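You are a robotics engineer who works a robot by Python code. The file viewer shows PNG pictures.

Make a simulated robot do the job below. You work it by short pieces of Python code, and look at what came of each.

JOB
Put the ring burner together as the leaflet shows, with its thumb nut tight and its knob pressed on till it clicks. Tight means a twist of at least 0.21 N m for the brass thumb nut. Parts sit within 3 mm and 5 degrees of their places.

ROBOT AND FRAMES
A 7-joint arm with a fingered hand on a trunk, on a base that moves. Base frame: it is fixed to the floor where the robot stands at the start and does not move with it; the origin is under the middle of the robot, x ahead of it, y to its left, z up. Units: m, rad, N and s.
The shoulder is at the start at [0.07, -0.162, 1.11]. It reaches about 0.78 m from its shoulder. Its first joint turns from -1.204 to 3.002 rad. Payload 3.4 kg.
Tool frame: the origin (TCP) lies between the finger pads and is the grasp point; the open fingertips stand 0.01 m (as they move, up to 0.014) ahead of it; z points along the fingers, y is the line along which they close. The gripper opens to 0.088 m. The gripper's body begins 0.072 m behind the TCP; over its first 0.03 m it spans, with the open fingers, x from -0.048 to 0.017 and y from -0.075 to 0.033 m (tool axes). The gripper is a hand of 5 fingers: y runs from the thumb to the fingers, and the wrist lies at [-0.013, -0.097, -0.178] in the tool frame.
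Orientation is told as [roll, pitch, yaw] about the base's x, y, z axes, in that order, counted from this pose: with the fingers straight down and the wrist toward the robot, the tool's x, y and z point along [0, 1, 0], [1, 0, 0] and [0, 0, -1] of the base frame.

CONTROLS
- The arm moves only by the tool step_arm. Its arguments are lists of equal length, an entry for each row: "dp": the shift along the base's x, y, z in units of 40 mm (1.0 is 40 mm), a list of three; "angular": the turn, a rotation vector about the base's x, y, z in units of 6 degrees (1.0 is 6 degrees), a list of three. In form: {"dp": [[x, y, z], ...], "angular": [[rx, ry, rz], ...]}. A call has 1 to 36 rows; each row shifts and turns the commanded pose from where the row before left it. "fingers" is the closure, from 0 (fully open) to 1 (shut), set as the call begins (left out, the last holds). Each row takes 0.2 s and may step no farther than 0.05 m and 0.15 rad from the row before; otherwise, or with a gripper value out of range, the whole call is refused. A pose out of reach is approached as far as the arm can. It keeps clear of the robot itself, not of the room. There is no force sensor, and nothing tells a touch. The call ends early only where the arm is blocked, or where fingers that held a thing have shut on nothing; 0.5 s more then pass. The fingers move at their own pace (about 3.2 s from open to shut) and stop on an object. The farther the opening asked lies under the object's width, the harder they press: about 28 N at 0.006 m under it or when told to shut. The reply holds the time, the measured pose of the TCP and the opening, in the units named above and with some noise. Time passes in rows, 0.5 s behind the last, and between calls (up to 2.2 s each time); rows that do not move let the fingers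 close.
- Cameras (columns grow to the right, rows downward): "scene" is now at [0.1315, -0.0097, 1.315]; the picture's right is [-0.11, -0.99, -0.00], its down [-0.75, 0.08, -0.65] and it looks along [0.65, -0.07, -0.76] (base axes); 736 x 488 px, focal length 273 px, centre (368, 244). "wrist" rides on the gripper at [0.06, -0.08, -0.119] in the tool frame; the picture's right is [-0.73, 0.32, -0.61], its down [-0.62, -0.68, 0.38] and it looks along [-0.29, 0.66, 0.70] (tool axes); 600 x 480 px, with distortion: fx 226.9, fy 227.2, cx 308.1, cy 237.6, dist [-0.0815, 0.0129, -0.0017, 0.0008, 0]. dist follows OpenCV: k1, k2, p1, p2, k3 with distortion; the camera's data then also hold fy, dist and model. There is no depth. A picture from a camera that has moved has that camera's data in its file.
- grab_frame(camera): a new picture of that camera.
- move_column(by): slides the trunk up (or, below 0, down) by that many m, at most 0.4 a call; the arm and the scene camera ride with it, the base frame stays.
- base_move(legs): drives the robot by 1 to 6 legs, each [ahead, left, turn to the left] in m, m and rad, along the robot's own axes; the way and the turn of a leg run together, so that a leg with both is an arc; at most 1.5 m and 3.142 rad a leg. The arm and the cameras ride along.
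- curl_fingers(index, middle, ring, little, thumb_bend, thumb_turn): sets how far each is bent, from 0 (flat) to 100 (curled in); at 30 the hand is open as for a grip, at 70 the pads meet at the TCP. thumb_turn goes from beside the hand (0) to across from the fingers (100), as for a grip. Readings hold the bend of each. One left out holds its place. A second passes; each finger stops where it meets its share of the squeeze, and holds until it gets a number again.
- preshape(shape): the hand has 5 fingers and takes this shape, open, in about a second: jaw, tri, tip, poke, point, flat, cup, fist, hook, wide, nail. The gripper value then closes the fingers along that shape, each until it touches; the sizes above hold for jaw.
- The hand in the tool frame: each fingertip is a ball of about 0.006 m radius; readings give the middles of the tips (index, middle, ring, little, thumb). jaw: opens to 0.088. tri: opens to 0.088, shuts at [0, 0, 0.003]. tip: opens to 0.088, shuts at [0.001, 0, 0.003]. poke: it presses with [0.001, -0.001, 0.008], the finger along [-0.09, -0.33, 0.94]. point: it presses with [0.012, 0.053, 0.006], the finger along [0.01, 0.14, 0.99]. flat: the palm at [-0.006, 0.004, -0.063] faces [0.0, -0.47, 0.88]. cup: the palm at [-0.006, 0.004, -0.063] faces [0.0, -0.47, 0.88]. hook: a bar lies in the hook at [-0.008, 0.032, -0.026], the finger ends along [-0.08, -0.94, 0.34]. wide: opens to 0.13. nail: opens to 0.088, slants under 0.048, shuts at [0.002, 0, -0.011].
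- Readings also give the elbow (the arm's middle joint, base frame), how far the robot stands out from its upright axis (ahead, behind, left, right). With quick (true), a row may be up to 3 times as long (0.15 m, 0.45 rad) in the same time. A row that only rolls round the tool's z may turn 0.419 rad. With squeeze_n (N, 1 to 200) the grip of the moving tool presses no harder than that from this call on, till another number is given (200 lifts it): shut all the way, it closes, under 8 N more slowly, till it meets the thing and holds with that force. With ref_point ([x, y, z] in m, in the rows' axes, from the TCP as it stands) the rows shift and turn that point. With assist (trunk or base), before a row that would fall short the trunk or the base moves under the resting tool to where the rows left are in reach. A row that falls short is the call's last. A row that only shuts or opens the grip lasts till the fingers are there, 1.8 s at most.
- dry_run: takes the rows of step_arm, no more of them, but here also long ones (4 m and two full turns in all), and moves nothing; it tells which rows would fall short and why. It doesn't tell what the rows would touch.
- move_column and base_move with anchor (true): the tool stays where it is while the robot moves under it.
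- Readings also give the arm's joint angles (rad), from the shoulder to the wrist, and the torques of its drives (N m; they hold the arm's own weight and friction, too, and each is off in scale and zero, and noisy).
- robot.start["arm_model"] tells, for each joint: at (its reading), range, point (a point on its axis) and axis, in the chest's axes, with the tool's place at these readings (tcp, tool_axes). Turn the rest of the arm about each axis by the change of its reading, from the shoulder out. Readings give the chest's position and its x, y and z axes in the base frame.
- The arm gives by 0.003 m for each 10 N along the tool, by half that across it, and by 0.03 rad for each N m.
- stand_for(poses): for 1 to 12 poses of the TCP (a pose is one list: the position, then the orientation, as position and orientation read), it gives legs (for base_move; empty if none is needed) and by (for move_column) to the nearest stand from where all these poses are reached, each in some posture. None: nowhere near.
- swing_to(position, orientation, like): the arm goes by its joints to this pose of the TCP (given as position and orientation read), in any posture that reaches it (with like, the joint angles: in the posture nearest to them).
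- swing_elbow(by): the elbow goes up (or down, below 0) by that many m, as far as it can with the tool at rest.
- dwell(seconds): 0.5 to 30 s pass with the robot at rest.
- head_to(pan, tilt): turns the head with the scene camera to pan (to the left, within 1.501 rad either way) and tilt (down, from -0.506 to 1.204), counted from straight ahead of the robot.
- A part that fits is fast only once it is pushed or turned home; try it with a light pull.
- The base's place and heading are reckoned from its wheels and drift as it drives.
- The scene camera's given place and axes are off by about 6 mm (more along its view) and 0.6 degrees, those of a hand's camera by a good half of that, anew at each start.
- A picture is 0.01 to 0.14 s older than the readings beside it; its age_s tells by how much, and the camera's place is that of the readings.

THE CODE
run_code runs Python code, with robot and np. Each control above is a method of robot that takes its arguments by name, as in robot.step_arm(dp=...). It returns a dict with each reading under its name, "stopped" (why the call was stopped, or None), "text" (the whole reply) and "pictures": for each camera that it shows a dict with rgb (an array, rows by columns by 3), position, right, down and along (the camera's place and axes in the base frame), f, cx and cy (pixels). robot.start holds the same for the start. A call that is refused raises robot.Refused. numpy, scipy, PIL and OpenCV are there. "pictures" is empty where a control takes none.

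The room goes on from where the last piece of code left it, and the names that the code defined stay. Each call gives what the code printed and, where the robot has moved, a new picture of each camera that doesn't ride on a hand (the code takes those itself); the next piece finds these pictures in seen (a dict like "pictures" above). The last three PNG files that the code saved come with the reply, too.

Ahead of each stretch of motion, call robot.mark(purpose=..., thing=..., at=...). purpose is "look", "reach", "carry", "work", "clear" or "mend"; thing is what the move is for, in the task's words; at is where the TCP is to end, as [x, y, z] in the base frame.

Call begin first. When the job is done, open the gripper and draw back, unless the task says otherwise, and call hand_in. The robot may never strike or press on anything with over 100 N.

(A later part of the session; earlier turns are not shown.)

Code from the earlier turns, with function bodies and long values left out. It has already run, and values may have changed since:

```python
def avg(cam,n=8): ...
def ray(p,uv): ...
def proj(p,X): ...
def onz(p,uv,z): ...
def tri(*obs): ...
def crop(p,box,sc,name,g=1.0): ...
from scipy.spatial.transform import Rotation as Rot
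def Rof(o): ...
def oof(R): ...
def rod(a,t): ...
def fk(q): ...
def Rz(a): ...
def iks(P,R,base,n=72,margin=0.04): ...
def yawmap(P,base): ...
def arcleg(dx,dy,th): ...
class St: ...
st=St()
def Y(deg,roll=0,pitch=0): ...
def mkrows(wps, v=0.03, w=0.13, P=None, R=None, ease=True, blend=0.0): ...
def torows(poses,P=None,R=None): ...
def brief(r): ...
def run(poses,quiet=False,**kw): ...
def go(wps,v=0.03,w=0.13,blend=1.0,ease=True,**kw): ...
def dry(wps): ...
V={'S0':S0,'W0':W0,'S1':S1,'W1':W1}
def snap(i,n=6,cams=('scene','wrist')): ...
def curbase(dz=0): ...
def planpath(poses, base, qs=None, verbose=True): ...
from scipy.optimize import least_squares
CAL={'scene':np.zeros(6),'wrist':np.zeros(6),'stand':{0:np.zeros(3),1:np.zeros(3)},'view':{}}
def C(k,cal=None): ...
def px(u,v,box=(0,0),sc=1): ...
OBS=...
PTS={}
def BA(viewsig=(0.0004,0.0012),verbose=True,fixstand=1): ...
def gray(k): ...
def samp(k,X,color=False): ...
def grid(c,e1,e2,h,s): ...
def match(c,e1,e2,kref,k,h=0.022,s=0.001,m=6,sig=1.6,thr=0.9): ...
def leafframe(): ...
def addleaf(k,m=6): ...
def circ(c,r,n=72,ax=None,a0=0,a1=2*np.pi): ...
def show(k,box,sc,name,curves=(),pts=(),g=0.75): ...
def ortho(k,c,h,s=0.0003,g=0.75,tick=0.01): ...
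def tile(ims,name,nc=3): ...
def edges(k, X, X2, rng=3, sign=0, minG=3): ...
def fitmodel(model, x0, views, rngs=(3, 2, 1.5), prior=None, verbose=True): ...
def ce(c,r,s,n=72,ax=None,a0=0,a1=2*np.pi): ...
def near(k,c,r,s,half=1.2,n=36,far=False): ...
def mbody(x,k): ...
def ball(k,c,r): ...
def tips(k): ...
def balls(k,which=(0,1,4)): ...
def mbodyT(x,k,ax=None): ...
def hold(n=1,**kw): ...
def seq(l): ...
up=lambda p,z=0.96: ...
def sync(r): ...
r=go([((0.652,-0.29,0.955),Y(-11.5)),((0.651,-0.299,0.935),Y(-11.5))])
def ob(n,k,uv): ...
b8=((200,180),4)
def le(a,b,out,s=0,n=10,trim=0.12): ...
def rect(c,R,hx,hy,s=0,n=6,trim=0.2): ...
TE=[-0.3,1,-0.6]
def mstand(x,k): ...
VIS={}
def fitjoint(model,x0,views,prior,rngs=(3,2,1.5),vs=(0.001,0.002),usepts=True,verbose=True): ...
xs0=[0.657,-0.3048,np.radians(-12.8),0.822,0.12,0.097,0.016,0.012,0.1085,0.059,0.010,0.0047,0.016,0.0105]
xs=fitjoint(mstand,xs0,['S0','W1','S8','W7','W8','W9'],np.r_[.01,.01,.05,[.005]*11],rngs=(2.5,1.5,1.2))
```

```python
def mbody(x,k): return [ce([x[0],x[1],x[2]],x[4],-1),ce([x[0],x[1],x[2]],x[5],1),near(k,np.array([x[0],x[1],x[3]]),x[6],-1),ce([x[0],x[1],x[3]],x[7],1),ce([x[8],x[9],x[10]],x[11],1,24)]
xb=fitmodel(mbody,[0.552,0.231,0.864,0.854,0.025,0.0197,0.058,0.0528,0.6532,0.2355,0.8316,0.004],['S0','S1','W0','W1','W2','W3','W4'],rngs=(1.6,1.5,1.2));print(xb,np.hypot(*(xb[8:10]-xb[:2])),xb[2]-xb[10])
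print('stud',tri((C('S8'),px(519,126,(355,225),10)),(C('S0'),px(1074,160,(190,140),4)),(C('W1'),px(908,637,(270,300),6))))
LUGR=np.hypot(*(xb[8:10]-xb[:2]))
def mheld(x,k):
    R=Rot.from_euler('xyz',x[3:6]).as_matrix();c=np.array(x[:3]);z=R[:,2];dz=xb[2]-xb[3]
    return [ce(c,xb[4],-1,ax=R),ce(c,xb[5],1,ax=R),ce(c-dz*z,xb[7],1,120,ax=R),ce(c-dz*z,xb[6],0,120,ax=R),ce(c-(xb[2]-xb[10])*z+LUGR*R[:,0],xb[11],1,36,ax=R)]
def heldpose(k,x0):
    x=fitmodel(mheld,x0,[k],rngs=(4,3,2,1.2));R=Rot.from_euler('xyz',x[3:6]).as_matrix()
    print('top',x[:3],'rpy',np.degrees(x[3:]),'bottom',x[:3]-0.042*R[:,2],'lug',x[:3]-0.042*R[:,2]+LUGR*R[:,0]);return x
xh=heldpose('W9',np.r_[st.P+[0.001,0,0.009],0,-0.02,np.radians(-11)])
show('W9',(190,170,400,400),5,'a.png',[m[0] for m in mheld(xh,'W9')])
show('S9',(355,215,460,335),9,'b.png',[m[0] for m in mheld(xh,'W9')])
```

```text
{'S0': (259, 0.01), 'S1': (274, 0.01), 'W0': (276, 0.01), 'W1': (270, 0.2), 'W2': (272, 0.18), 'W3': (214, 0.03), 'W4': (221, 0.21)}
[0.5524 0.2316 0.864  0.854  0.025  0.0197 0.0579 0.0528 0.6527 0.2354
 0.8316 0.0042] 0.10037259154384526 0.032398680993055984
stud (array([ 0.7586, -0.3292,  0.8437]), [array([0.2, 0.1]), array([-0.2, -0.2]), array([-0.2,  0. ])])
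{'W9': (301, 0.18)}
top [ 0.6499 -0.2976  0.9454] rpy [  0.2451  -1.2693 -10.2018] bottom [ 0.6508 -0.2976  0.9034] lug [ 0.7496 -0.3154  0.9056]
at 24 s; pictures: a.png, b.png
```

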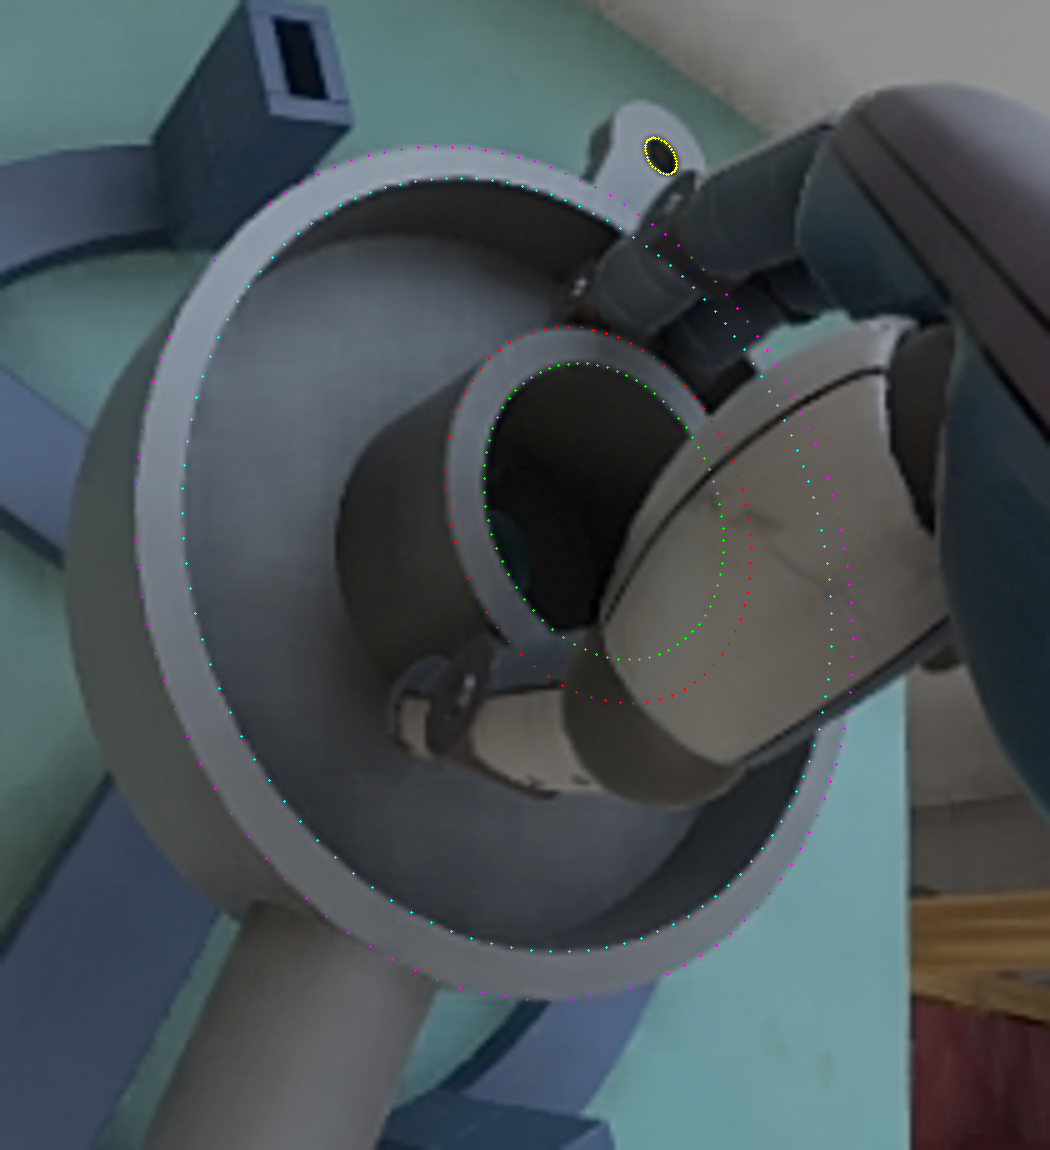

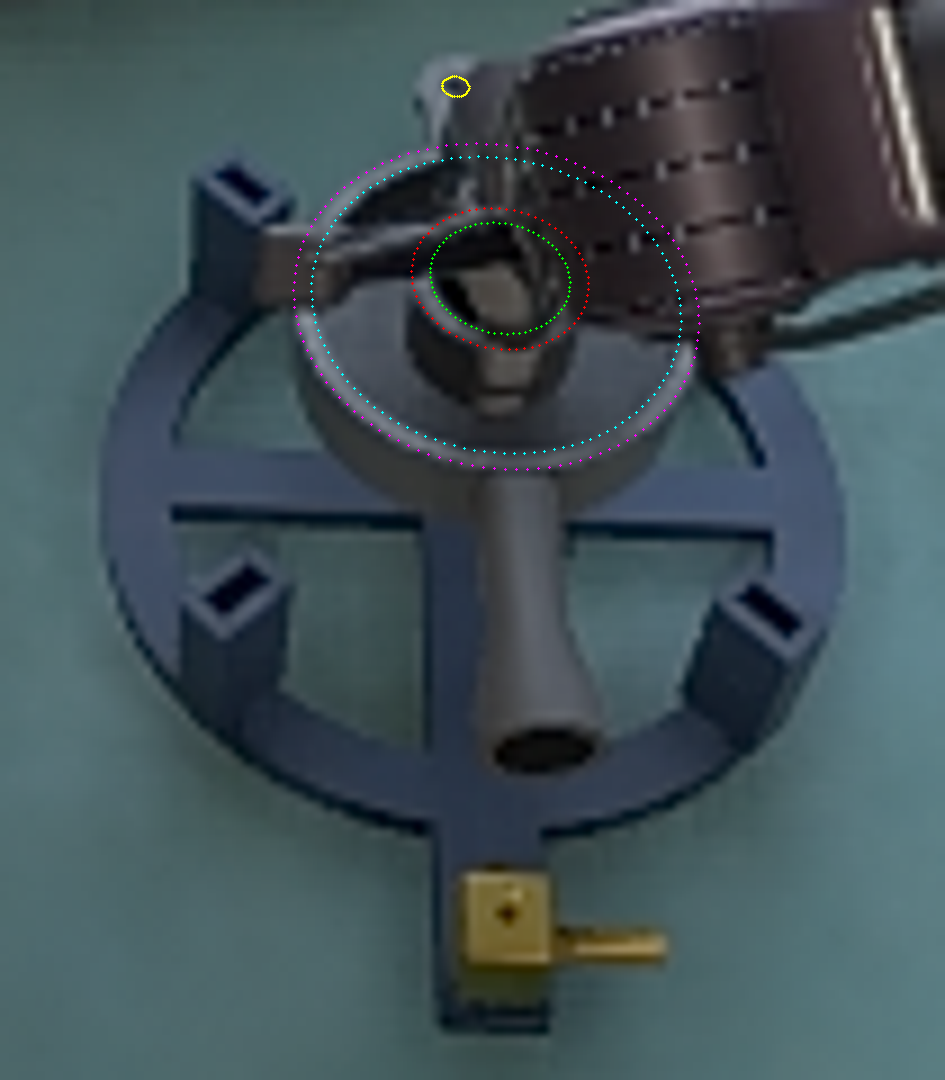

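```python
def objmove(c,R,c2,R2):
    D=R2@R.T; return (np.array(c2)+D@(st.P-c), D@st.R)
def E(x): return Rot.from_euler('xyz',x).as_matrix()
def loc(k,model=None,rngs=(4,2,1.2)):
    model=model or (lambda x,k:mstand(xs,k))
    fitjoint(model,[0.],[k],np.array([1.]),rngs=rngs,vs=(0.0015,0.002))
Rh=E(xh[3:]);P,R=objmove(xh[:3]-0.042*Rh[:,2],Rh,[xs[0],xs[1],0.857],Rz(xs[2]))
r=go([(P+[0,0,0.02],R,0.015),(P,R,0.01)]);snap(10)
loc('W10');loc('S10',rngs=(1.5,1.2))
xh=heldpose('W10',np.r_[xs[0],xs[1],0.899,0,0,xs[2]])
STUD=np.r_[xs[:2]+LUGR*Rz(xs[2])[:2,0],0.847];print(STUD)
show('W10',(70,120,420,480),3.4,'a.png',[m[0] for m in mheld(xh,'W9')]+[np.vstack([m[0] for m in mstand(xs,'W10')])],[STUD])
show('S10',(355,215,460,335),9,'b.png',[m[0] for m in mheld(xh,'W9')])
tile([ortho(k,np.r_[STUD[:2],0.825],0.04,0.0002) for k in ['S0','W1','S8','W7','S5']]+[ortho('S8',np.r_[xs[:2],0.825],0.04,0.0002)],'c.png')
```

```text
t 25.5 P [0.6584, -0.3041, 0.8893] err mm [-0.2  1.5  0.7] ori [ -0.5   1.3 -14.4] w 0.034 stop None
W10 214 0.18 [ 0.9 -0.5  0.6  0.1  1.  -0.8]
S10 195 0.03 [-0.3  0.1 -0.   0.6 -0.2  0. ]
{'W10': (299, 0.17)}
top [ 0.6597 -0.304   0.8988] rpy [  0.0733   0.0831 -12.7955] bottom [ 0.6597 -0.304   0.8568] lug [ 0.7576 -0.3262  0.8566]
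[ 0.7555 -0.327   0.847 ]
at 26 s; pictures: scene, a.png, b.png, c.png
```

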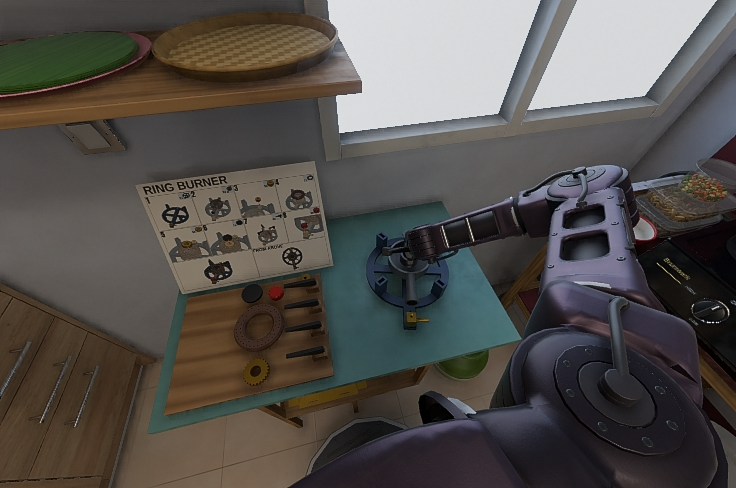

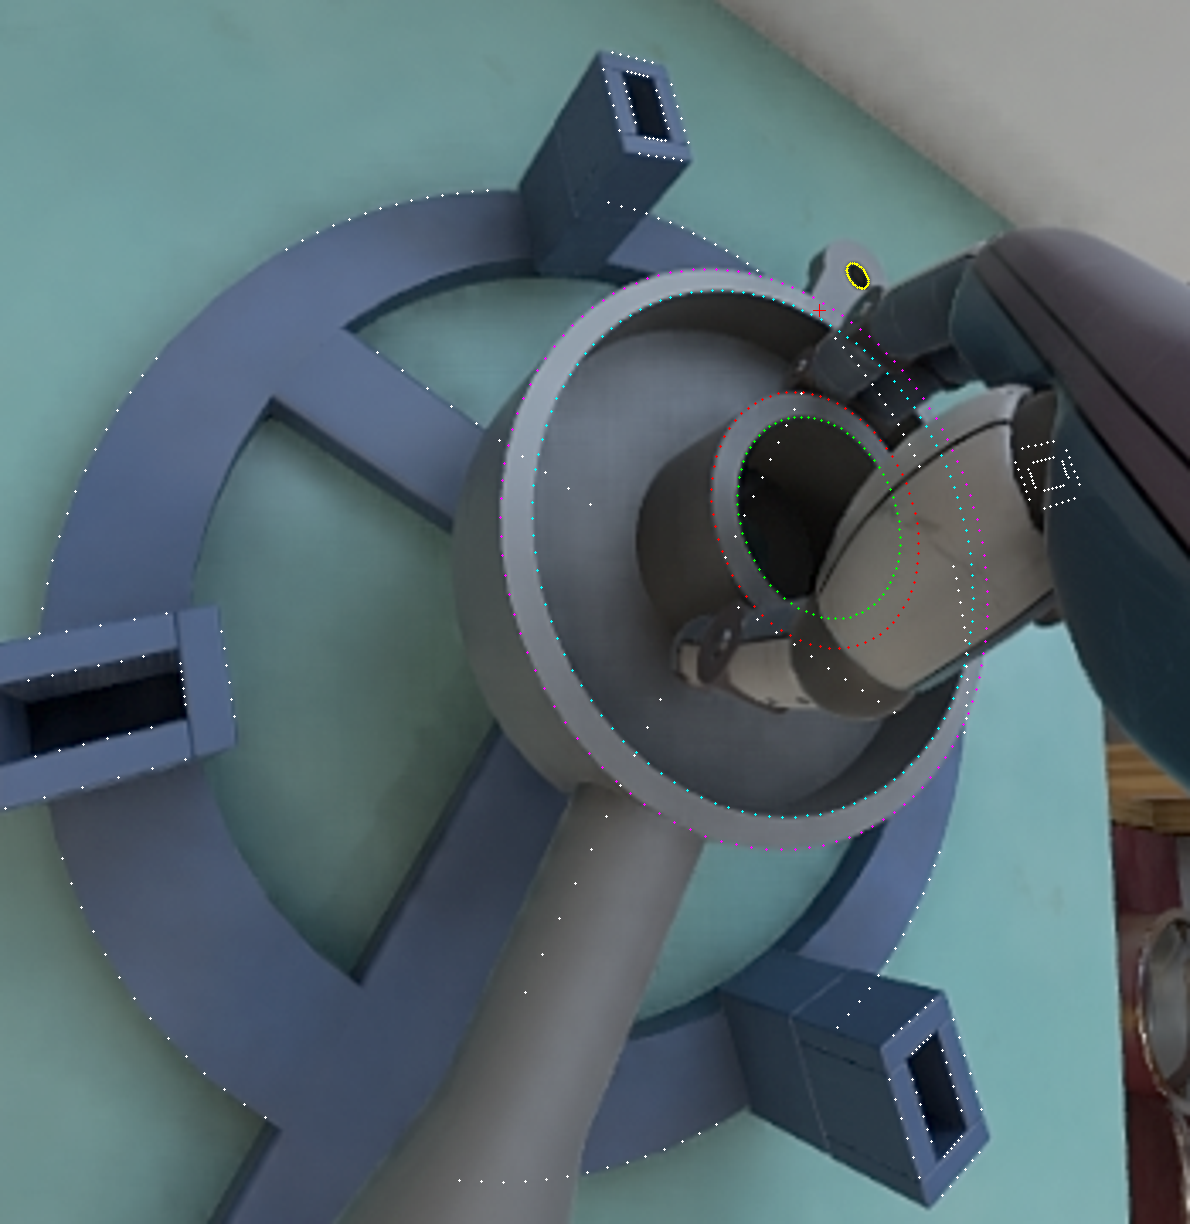

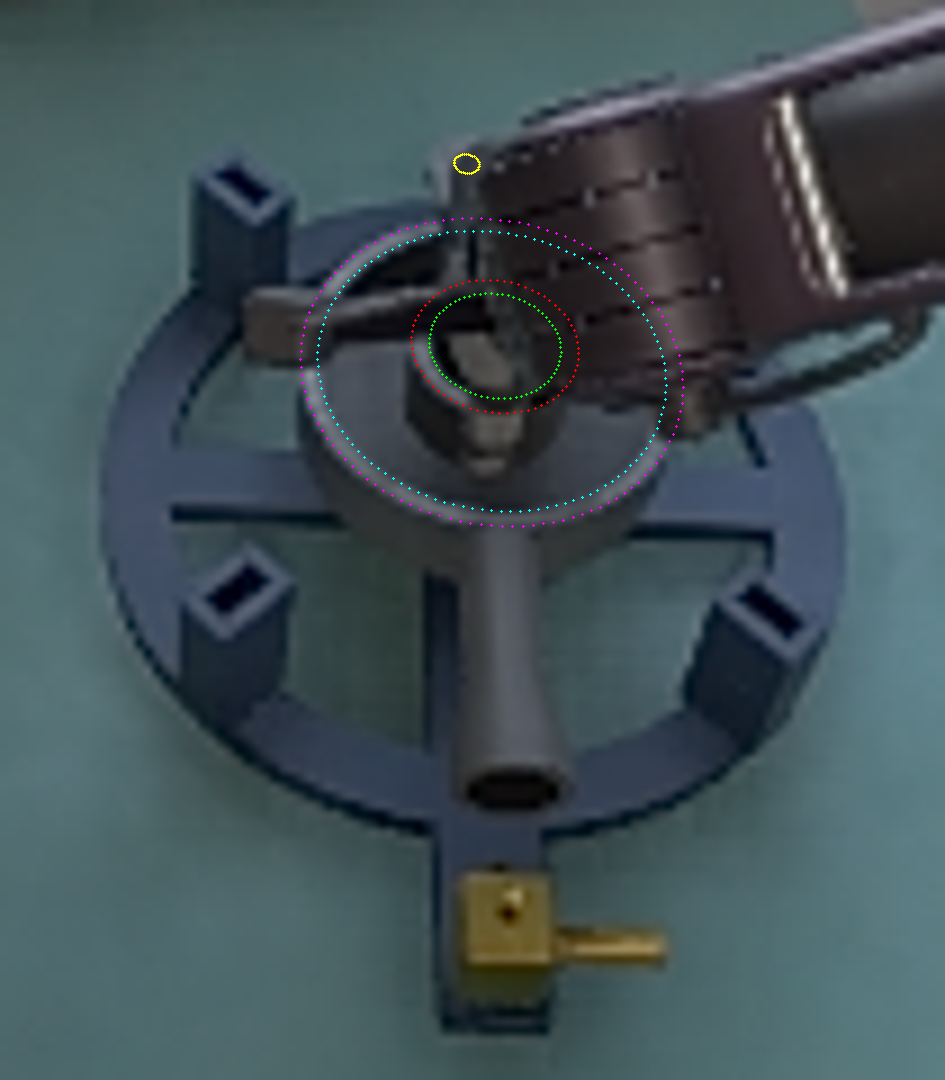

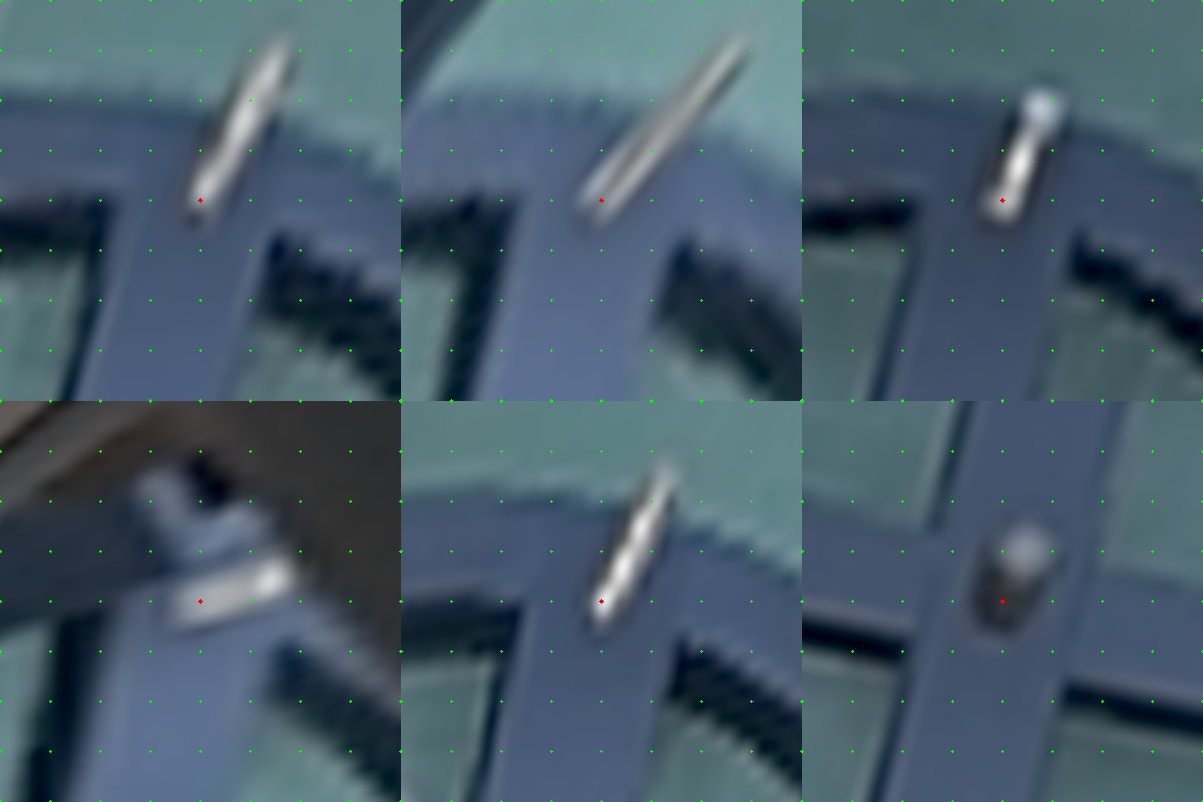

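```python
def bodyto(z,v=0.004):
    Rh=E(xh[3:]);P,R=objmove(xh[:3]-0.042*Rh[:,2],Rh,[xs[0],xs[1],z],Rz(xs[2]));return go([(P,R,v)])
r=bodyto(0.852);snap(11)
loc('W11');xh=heldpose('W11',np.r_[xs[0],xs[1],0.894,0,0,xs[2]]);print(r['joint torques'])
```

```text
t 26.4 P [0.6555, -0.3059, 0.8841] err mm [-1.1 -0.1  0.3] ori [ -0.3   1.2 -14.8] w 0.034 stop None
W11 215 0.19 [-0.  -0.6  0.1 -1.5  0.2 -0.7]
{'W11': (299, 0.19)}
top [ 0.6576 -0.3048  0.894 ] rpy [  0.1511  -0.0675 -13.2636] bottom [ 0.6577 -0.3047  0.852 ] lug [ 0.7554 -0.3278  0.8521]
[10.97, 2.03, 5.15, -0.32, -0.72, 0.28, -0.01]
at 26 s; pictures: scene
```

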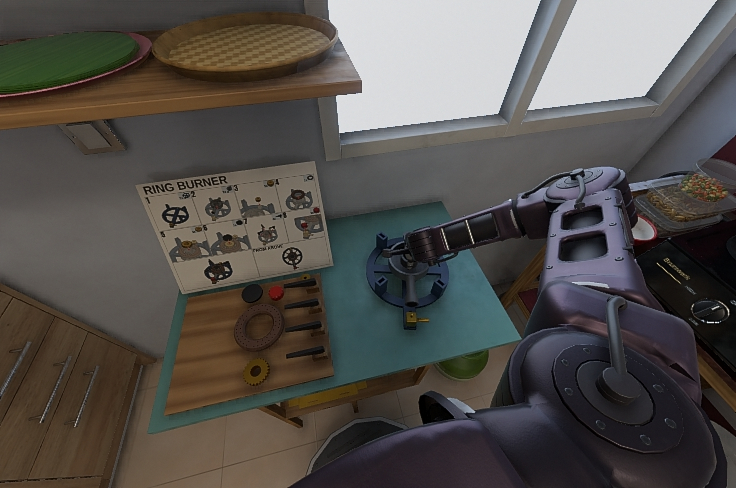

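```python
r=go([(st.P+[0,0.0006,-0.009],None,0.003)]);snap(12)
loc('W12');xh=heldpose('W12',np.r_[xs[0],xs[1],0.885,0,0,xs[2]]);print(r['joint torques'])
show('W12',(190,170,400,400),4,'a.png')
```

```text
t 27.7 P [0.657, -0.3057, 0.8752] err mm [ 0.4 -0.5  0.4] ori [ -0.3   1.2 -14.8] w 0.0336 stop None
W12 233 0.19 [ 0.2 -0.5  0.6  0.7 -0.7  1.1]
{'W12': (303, 0.2)}
top [ 0.6577 -0.3051  0.8853] rpy [  1.0543  -0.2763 -13.3731] bottom [ 0.6581 -0.3044  0.8433] lug [ 0.7557 -0.3276  0.8438]
[10.21, 1.28, 5.26, -0.07, -0.79, 0.47, 0.09]
at 28 s; pictures: scene, a.png
```

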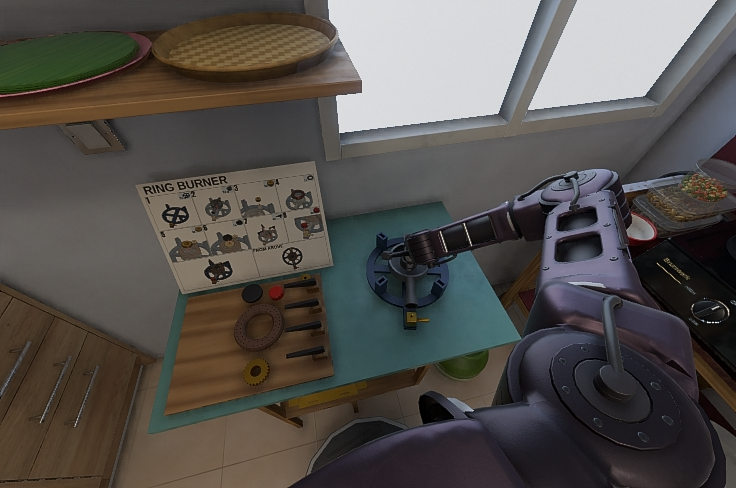

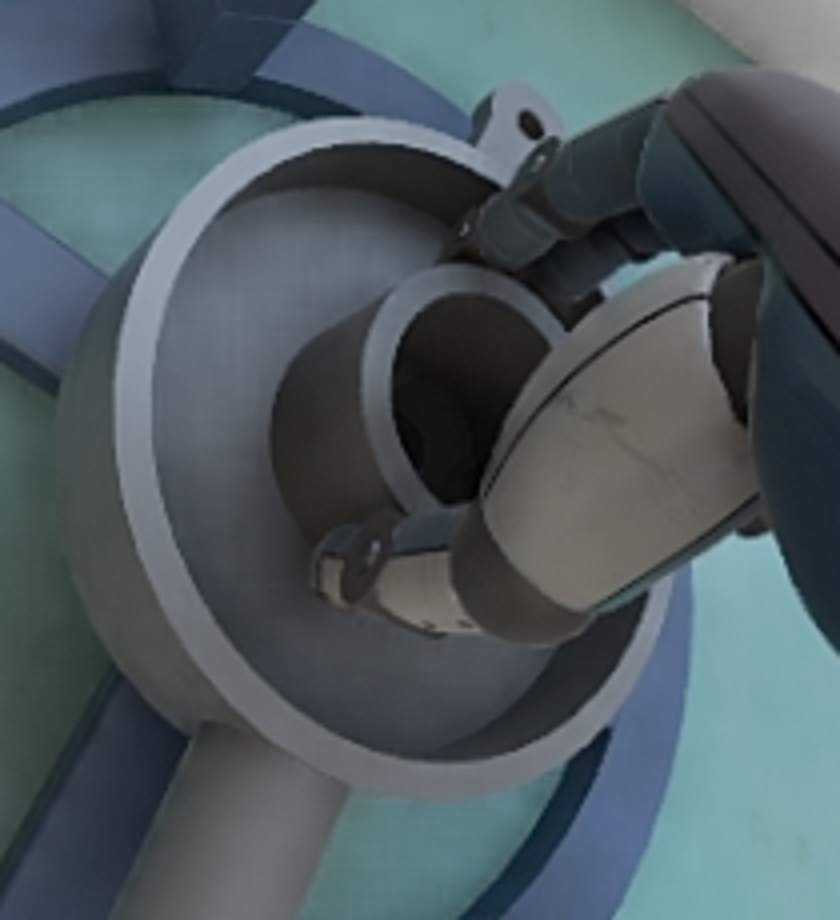

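```python
r=go([(st.P+[-0.0002,0.0002,-0.009],None,0.003)]);snap(13)
loc('W13');xh=heldpose('W13',np.r_[xs[0],xs[1],0.876,0,0,xs[2]]);print(r['joint torques'])
if xh[2]<0.8775:
    r=go([(st.P+[0,0,-0.010],None,0.003)]);snap(14)
    loc('W14');xh=heldpose('W14',np.r_[xs[0],xs[1],0.867,0,0,xs[2]]);print(r['joint torques'])
    show('W14',(70,120,420,480),3,'a.png')
```

```text
t 28.9 P [0.6552, -0.3044, 0.8663] err mm [-1.2  0.6  0.5] ori [ -0.3   1.2 -14.8] w 0.0336 stop None
W13 216 0.18 [-0.1 -0.9  0.5 -0.1 -0.5  1.4]
{'W13': (283, 0.19)}
top [ 0.6575 -0.3051  0.8765] rpy [  1.0908  -0.3221 -13.3665] bottom [ 0.6579 -0.3044  0.8345] lug [ 0.7556 -0.3276  0.8351]
[10.41, 1.67, 5.02, 0.07, -0.76, 0.5, 0.07]
t 30.1 P [0.6558, -0.3059, 0.8575] err mm [-0.6 -0.9  1.7] ori [ -0.3   1.2 -14.8] w 0.0336 stop None
W14 209 0.19 [-0.2 -1.1  1.   0.3 -1.1  0.9]
{'W14': (275, 0.18)}
top [ 0.6577 -0.305   0.8664] rpy [ 0.9951 -0.2748 -9.8311] bottom [ 0.658  -0.3044  0.8244] lug [ 0.7569 -0.3215  0.8249]
[10.15, 2.67, 4.27, -0.79, -0.53, 0.59, -0.04]
at 30 s; pictures: scene, a.png
```

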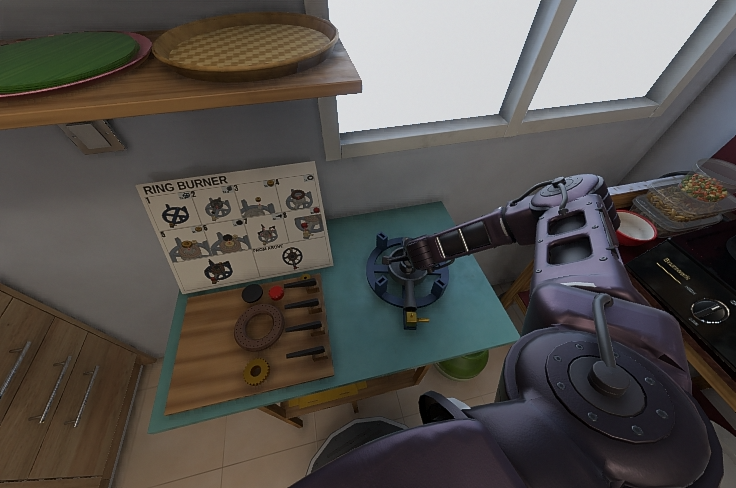

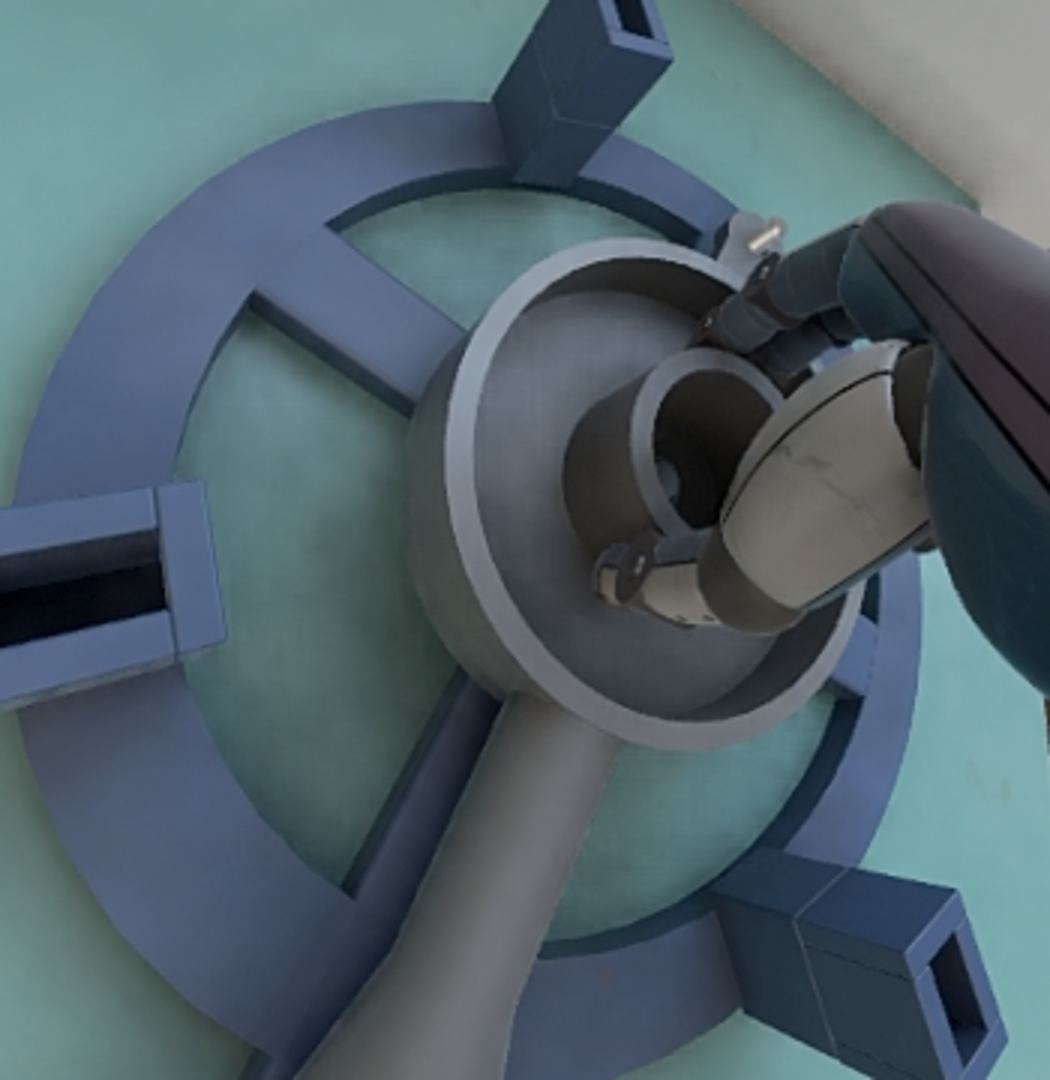

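```python
r=go([(st.P+[0,0,-0.0015],None,0.003)])
robot.mark(purpose='clear',thing='burner body',at=[0.656,-0.305,0.91])
r=hold(1,fingers=0.24)
r=go([((0.656,-0.305,0.905),Y(-13),0.015)]);snap(15)
loc('W15');xh=heldpose('W15',np.r_[xs[0],xs[1],0.866,0,0,xs[2]])
show('W15',(70,120,420,480),3,'a.png')
nut=tri((C('W8'),px(200,534,sc=2.2)),(C('S8'),px(422,390,*b8)));print(nut)
print('sup4 top end',tri((C('W8'),px(236,603,sc=2.2)),(C('S8'),px(464,398,*b8)),(C('S1'),px(1316,124,(170,205),6.5))))
show('W8',(0,190,200,480),4,'b.png')
tile([ortho(k,(0.56,0.0,0.875),0.12,0.0005) for k in ['S0','S1','S8','W8','W1','W2']],'c.png')
```

```text
t 30.5 P [0.6562, -0.3034, 0.8562] err mm [-0.2  1.6  1.9] ori [ -0.3   1.2 -14.8] w 0.0336 stop None
t 32.6 P [0.6565, -0.3049, 0.8558] err mm [0.1 0.1 1.5] ori [ -0.3   1.1 -14.8] w 0.0656 stop None
t 34.1 P [0.6557, -0.3042, 0.9063] err mm [-0.3  0.8  1.3] ori [  0.1   0.1 -13.3] w 0.067 stop None
W15 235 0.19 [ 0.2 -0.8 -0.2  1.1  0.2 -1.4]
{'W15': (347, 0.02)}
top [ 0.658  -0.3045  0.866 ] rpy [ -0.0174   0.0059 -13.189 ] bottom [ 0.658  -0.3045  0.824 ] lug [ 0.7557 -0.3274  0.8239]
(array([ 0.6711, -0.0135,  0.8432]), [array([-0.1, -0.1]), array([ 0., -0.])])
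sup4 top end (array([ 0.6446, -0.0437,  0.8687]), [array([-1.,  0.]), array([-0.3, -0.4]), array([0.5, 0.5])])
at 34 s; pictures: scene, a.png, b.png, c.png
```

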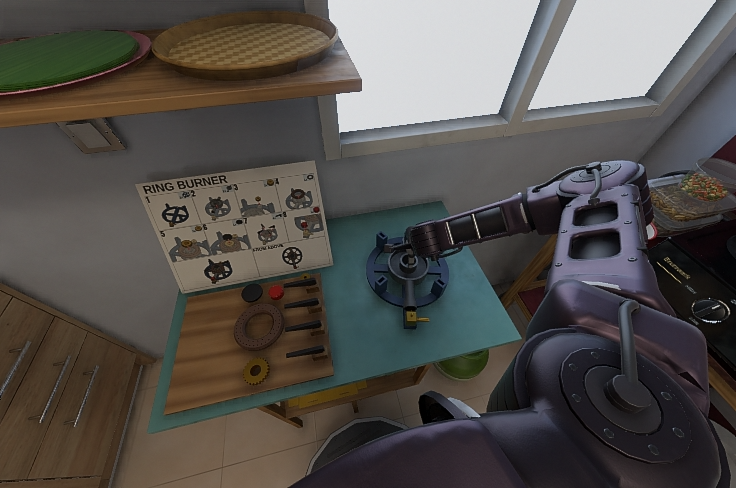

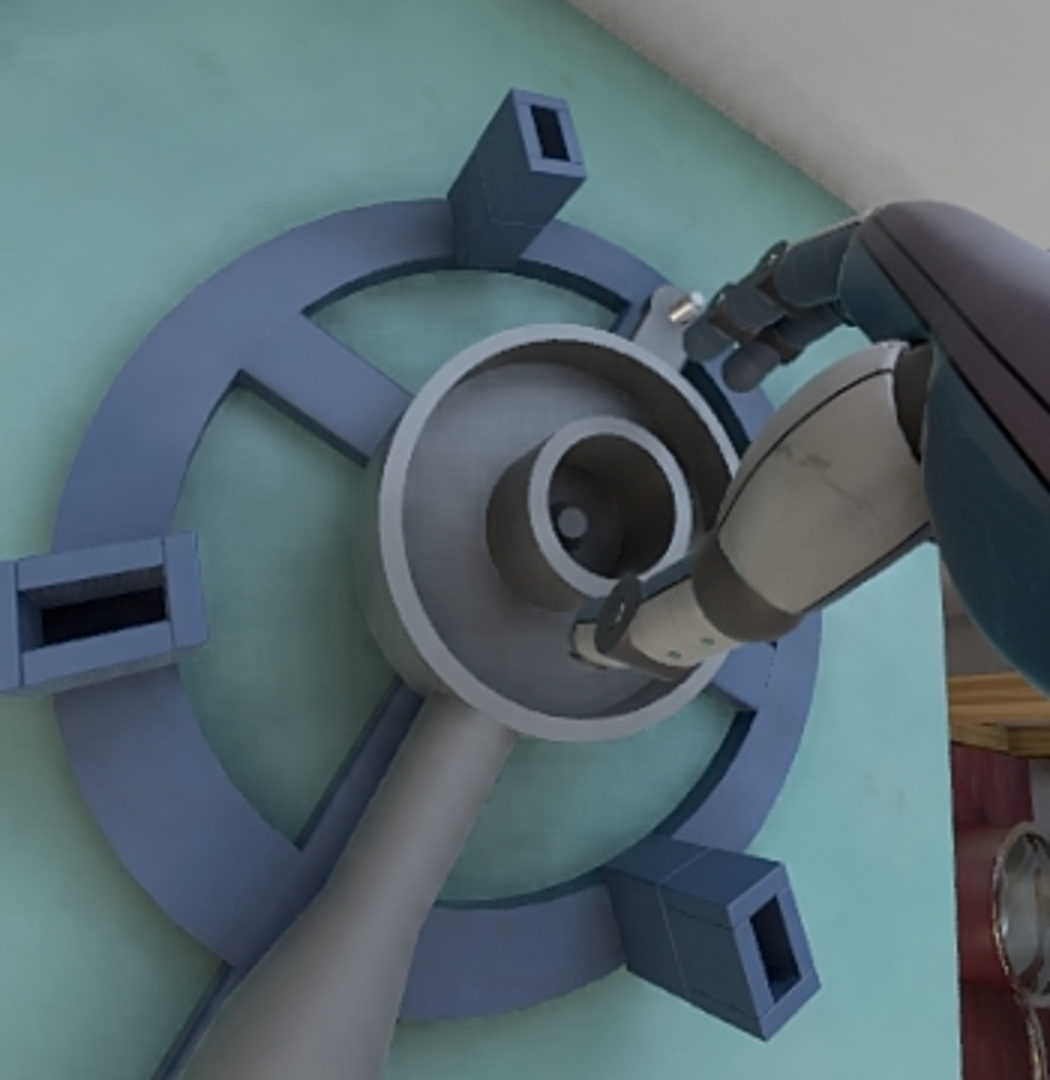

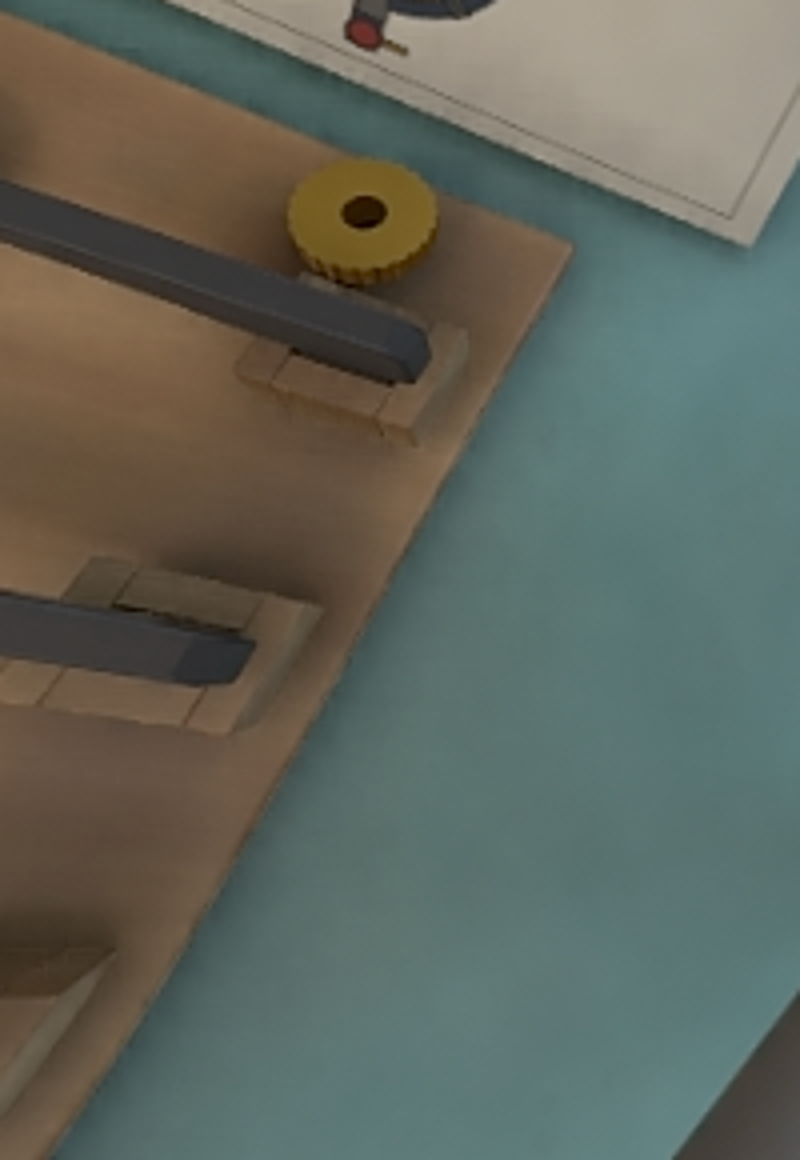

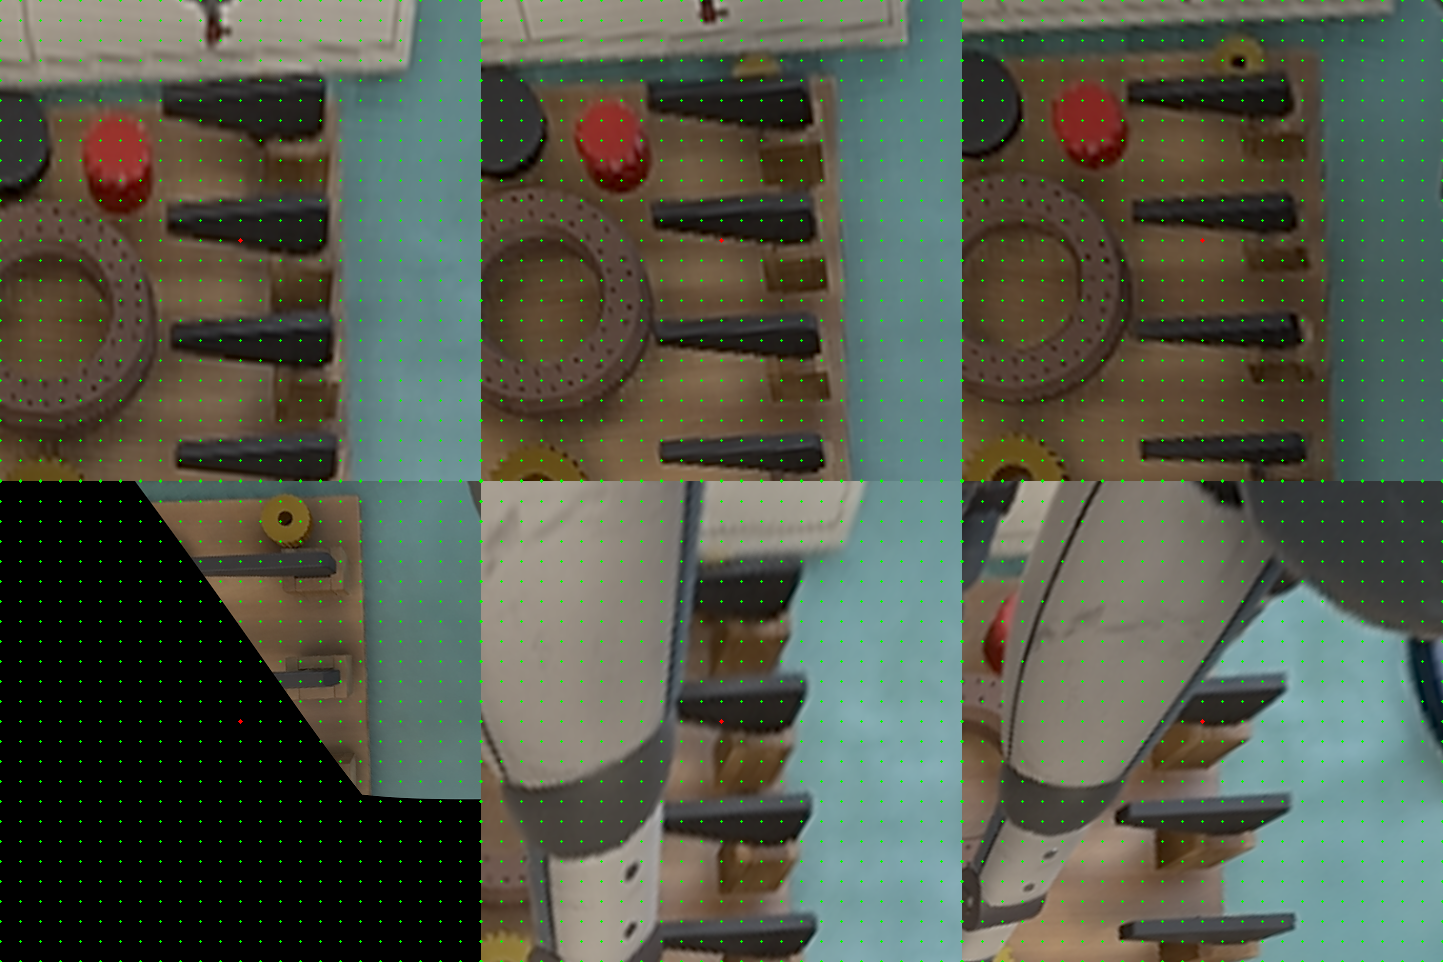

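```python
NUT=np.array([0.671,-0.0135,0.84])
dry([((0.656,-0.29,0.95),Y(0)),((0.665,-0.06,0.95),Y(80)),((0.671,-0.0135,0.905),Y(92)),((0.671,-0.0135,0.835),Y(92)),((0.671,-0.0135,0.93),Y(92)),((0.7555,-0.327,0.93),Y(60)),((0.7555,-0.327,0.86),Y(60)),((0.7555,-0.327,0.85),Y(-90))])
```

```text
would fall short: row 2, 3, 4, 5, 6, 7, 8 (row 2: joint 7 at its end (1 is at the shoulder); short by 0.046 m and 0.279 rad; another posture of the arm reaches the last pose; with assist the robot looks for a place from which the rows are in reach)
fingertips at the last pose, as now bent (base frame): [[0.762, -0.365, 0.847], [0.748, -0.366, 0.847], [0.735, -0.32, 0.897], [0.725, -0.32, 0.902], [0.756, -0.286, 0.848]]
at 34 s; pictures: scene
```

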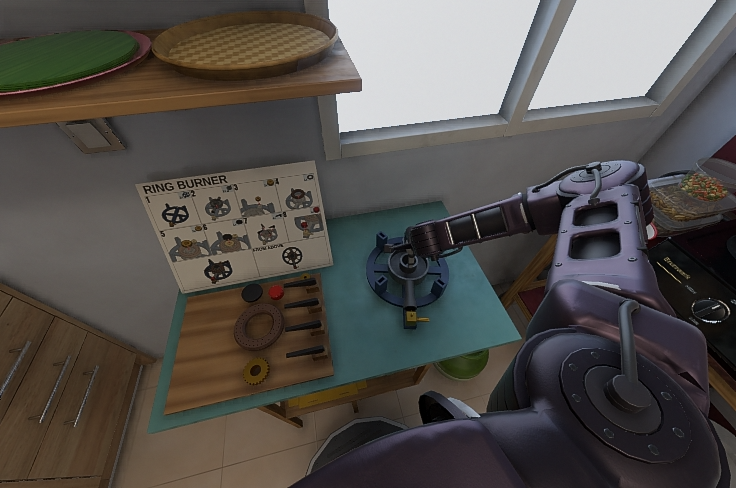

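```python
print(st.r['joint angles'])
ps=seq([((0.671,-0.03,0.96),92),((0.671,-0.0135,0.835),92),((0.671,-0.0135,0.93),92),((0.7555,-0.327,0.93),60),((0.7555,-0.327,0.85),60),((0.7555,-0.327,0.845),-80)])
pa,b=planpath(ps,curbase());print(b)
if pa:
    for (p,R),(q,e) in list(zip(ps,pa))[::3]: print(p,np.round(np.degrees(oof(R)[2])),np.round(q,2),np.round(e,2))
for dz in (0,-0.04,-0.08): print(dz,yawmap((0.7555,-0.327,0.845),curbase(dz)),yawmap((0.671,-0.0135,0.835),curbase(dz)))
```

```text
[1.405, 1.162, -2.136, 1.881, -2.71, 0.965, -1.267]
('no ik', 15, array([ 0.755, -0.327,  0.856]))
0 ..........########|######............ ............######|###########.......
-0.04 .........#########|#######........... ...........+######|############......
-0.08 ........##########|########.......... ............######|##############....
at 34 s; pictures: none, as the robot has not moved
```

```python
ps=seq([((0.665,-0.03,0.94),92),((0.671,-0.0135,0.835),92),((0.671,-0.0135,0.93),92),((0.7555,-0.327,0.92),55),((0.7555,-0.327,0.85),55),((0.7555,-0.327,0.845),-85)])
pa,b=planpath(ps,curbase(-0.06));print(b)
for (p,R),(q,e) in list(zip(ps,pa))[::3]: print(p,np.round(np.degrees(oof(R)[2])),np.round(q,2),np.round(e,2))
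def fkw(q,base):
    p,R,pts,_=fk(q);B=Rz(base[2]);o=np.array([base[0],base[1],base[3]]);return B@p+o,B@R,pts@B.T+o
def nearest(P,R,q,base):
    Q,_=iks(P,R,base,n=120);return Q[np.abs(Q-q).sum(1).argmin()]
qa=nearest((0.65,-0.28,0.98),Y(0),st.r['joint angles'],curbase());qb=pa[0][0]
for t in np.linspace(0,1,9):
    p,R,pts=fkw(qa*(1-t)+qb*t,curbase());print(np.round(p,3),np.round(p+R@[0.06,-0.08,-0.119],3),np.round(np.degrees(oof(R))))
```

```text
0.18
[ 0.6672 -0.0239  0.9015] 92.0 [ 1.41  0.61 -1.84  1.32  2.05 -0.7  -0.89] [ 0.54 -0.32  1.18]
[ 0.671  -0.0135  0.8847] 92.0 [ 1.36  0.55 -1.82  1.24  2.06 -0.69 -0.93] [ 0.54 -0.3   1.16]
[ 0.6897 -0.0828  0.9278] 84.0 [ 1.48  0.76 -1.86  1.39  2.05 -0.69 -0.82] [ 0.52 -0.36  1.2 ]
[ 0.7202 -0.1959  0.9242] 70.0 [ 1.43  0.99 -1.8   1.36  2.07 -0.71 -0.85] [ 0.49 -0.42  1.19]
[ 0.7506 -0.3089  0.9206] 57.0 [ 1.34  1.11 -1.71  1.15  2.18 -0.76 -0.98] [ 0.47 -0.45  1.19]
[ 0.7555 -0.327   0.8498] 48.0 [ 1.05  1.04 -1.47  1.    2.11 -0.65 -0.96] [ 0.46 -0.44  1.14]
[ 0.7555 -0.327   0.8487] 20.0 [ 0.92  1.1  -1.33  1.29  1.21 -0.53  0.27] [ 0.45 -0.46  1.13]
[ 0.7555 -0.327   0.8477] -9.0 [ 1.38  1.04 -2.04  1.41  0.73 -0.66  1.47] [ 0.48 -0.44  1.18]
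[ 0.7555 -0.327   0.8467] -37.0 [ 1.47  0.88 -2.19  1.36  0.84 -0.96  1.94] [ 0.51 -0.4   1.19]
[ 0.7555 -0.327   0.8457] -66.0 [ 1.49  0.69 -2.3   1.15  1.19 -1.14  2.21] [ 0.53 -0.35  1.19]
[ 0.65 -0.28  0.98] [ 0.57  -0.22   1.099] [ 0. -0.  0.]
[ 0.609 -0.201  0.97 ] [ 0.595 -0.19   1.124] [23. 25. -9.]
[ 0.605 -0.121  1.006] [ 0.64  -0.175  1.147] [ 46.  51. -15.]
[ 0.648 -0.064  1.056] [ 0.69 -0.18  1.15] [85. 76. -4.]
[ 0.718 -0.046  1.083] [ 0.725 -0.195  1.127] [-130.   74.  113.]
[ 0.777 -0.058  1.069] [ 0.726 -0.203  1.089] [-93.  51. 120.]
[ 0.791 -0.074  1.02 ] [ 0.696 -0.191  1.057] [-64.  30. 113.]
[ 0.747 -0.066  0.971] [ 0.649 -0.155  1.051] [-34.  12. 103.]
[ 0.667 -0.024  0.962] [ 0.61  -0.106  1.081] [-0.  0. 92.]
at 34 s; pictures: none, as the robot has not moved
```

```python
qa=nearest((0.63,-0.29,0.98),Y(-5),st.r['joint angles'],curbase());qb=nearest((0.60,-0.07,1.0),Y(92),[1.5,0.9,-1.95,1.7,2.0,-0.7,-0.8],curbase());print(qa,qb)
for t in np.linspace(0,1,9):
    p,R,pts=fkw(qa*(1-t)+qb*t,curbase());print(np.round(p,3),np.round(p+R@[0.06,-0.08,-0.119],3),np.round(pts[3],2))
```

```text
[ 1.6089  1.3263 -2.1334  2.145  -2.594   1.0473 -1.5184] [ 1.5477  0.8609 -1.9287  1.7925  1.8288 -0.6241 -0.579 ]
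[ 0.63 -0.29  0.98] [ 0.555 -0.223  1.099] [ 0.42 -0.5   1.28]
[ 0.574 -0.214  0.971] [ 0.568 -0.196  1.125] [ 0.43 -0.49  1.28]
[ 0.551 -0.135  1.008] [ 0.6   -0.184  1.148] [ 0.45 -0.48  1.28]
[ 0.573 -0.077  1.063] [ 0.638 -0.187  1.151] [ 0.46 -0.46  1.28]
[ 0.628 -0.052  1.099] [ 0.662 -0.2    1.133] [ 0.47 -0.45  1.28]
[ 0.684 -0.056  1.096] [ 0.659 -0.209  1.103] [ 0.48 -0.44  1.28]
[ 0.705 -0.072  1.058] [ 0.627 -0.205  1.081] [ 0.5  -0.42  1.28]
[ 0.674 -0.081  1.014] [ 0.581 -0.184  1.084] [ 0.51 -0.41  1.27]
[ 0.6  -0.07  1.  ] [ 0.543 -0.152  1.119] [ 0.51 -0.39  1.27]
at 34 s; pictures: none, as the robot has not moved
```

```python
robot.mark(purpose='reach',thing='thumb nut',at=[0.671,-0.0135,0.835])
r=go([((0.63,-0.29,0.98),Y(-5))],fingers=0.48)
def swing(P,R,like):
    r=robot.swing_to(position=[float(v) for v in P],orientation=[float(v) for v in oof(R)],like=[float(v) for v in like]); st.r=r; st.P=np.array(P,float); st.R=R; brief(r); print(r['joint angles']); return r
r=swing((0.60,-0.07,1.0),Y(92),qb)
def column(by,**kw):
    r=robot.move_column(by=by,**kw); st.r=r
    if not kw.get('anchor'): st.P=st.P+[0,0,by]
    brief(r); return r
r=column(-0.06)
dry([((0.671,-0.0135,0.90),Y(92)),((0.671,-0.0135,0.835),Y(92)),((0.671,-0.0135,0.93),Y(92)),((0.7555,-0.327,0.92),Y(55)),((0.7555,-0.327,0.85),Y(55)),((0.7555,-0.327,0.845),Y(-15)),((0.7555,-0.327,0.845),Y(-85))])
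r=go([((0.672,-0.0135,0.915),Y(92)),((0.672,-0.0135,0.89),None,0.015)]);snap(16)
show('W16',(0,0,600,480),2.2,'a.png',balls('W16'),[NUT])
```

```text
t 35.3 P [0.6301, -0.2877, 0.9803] err mm [0.1 2.3 0.3] ori [ 0.1 -0.2 -4.9] w 0.0404 stop None
t 40.4 P [0.601, -0.0694, 0.9993] err mm [ 1.   0.6 -0.7] ori [-0.1 -0.1 92.2] w 0.0454 stop None
[1.494, 0.871, -1.857, 1.789, 1.789, -0.661, -0.571]
t 41.7 P [0.6006, -0.0698, 0.9399] err mm [ 0.6  0.2 -0.1] ori [-0.1 -0.1 92.2] w 0.0454 stop None
every row is in reach
fingertips at the last pose, as now bent (base frame): [[0.765, -0.355, 0.842], [0.751, -0.356, 0.842], [0.734, -0.323, 0.891], [0.724, -0.324, 0.897], [0.753, -0.297, 0.842]]
t 43.3 P [0.6726, -0.0136, 0.8898] err mm [ 0.6 -0.1 -0.2] ori [ 0.  -0.1 92.2] w 0.0454 stop None
at 43 s; pictures: scene, a.png
```

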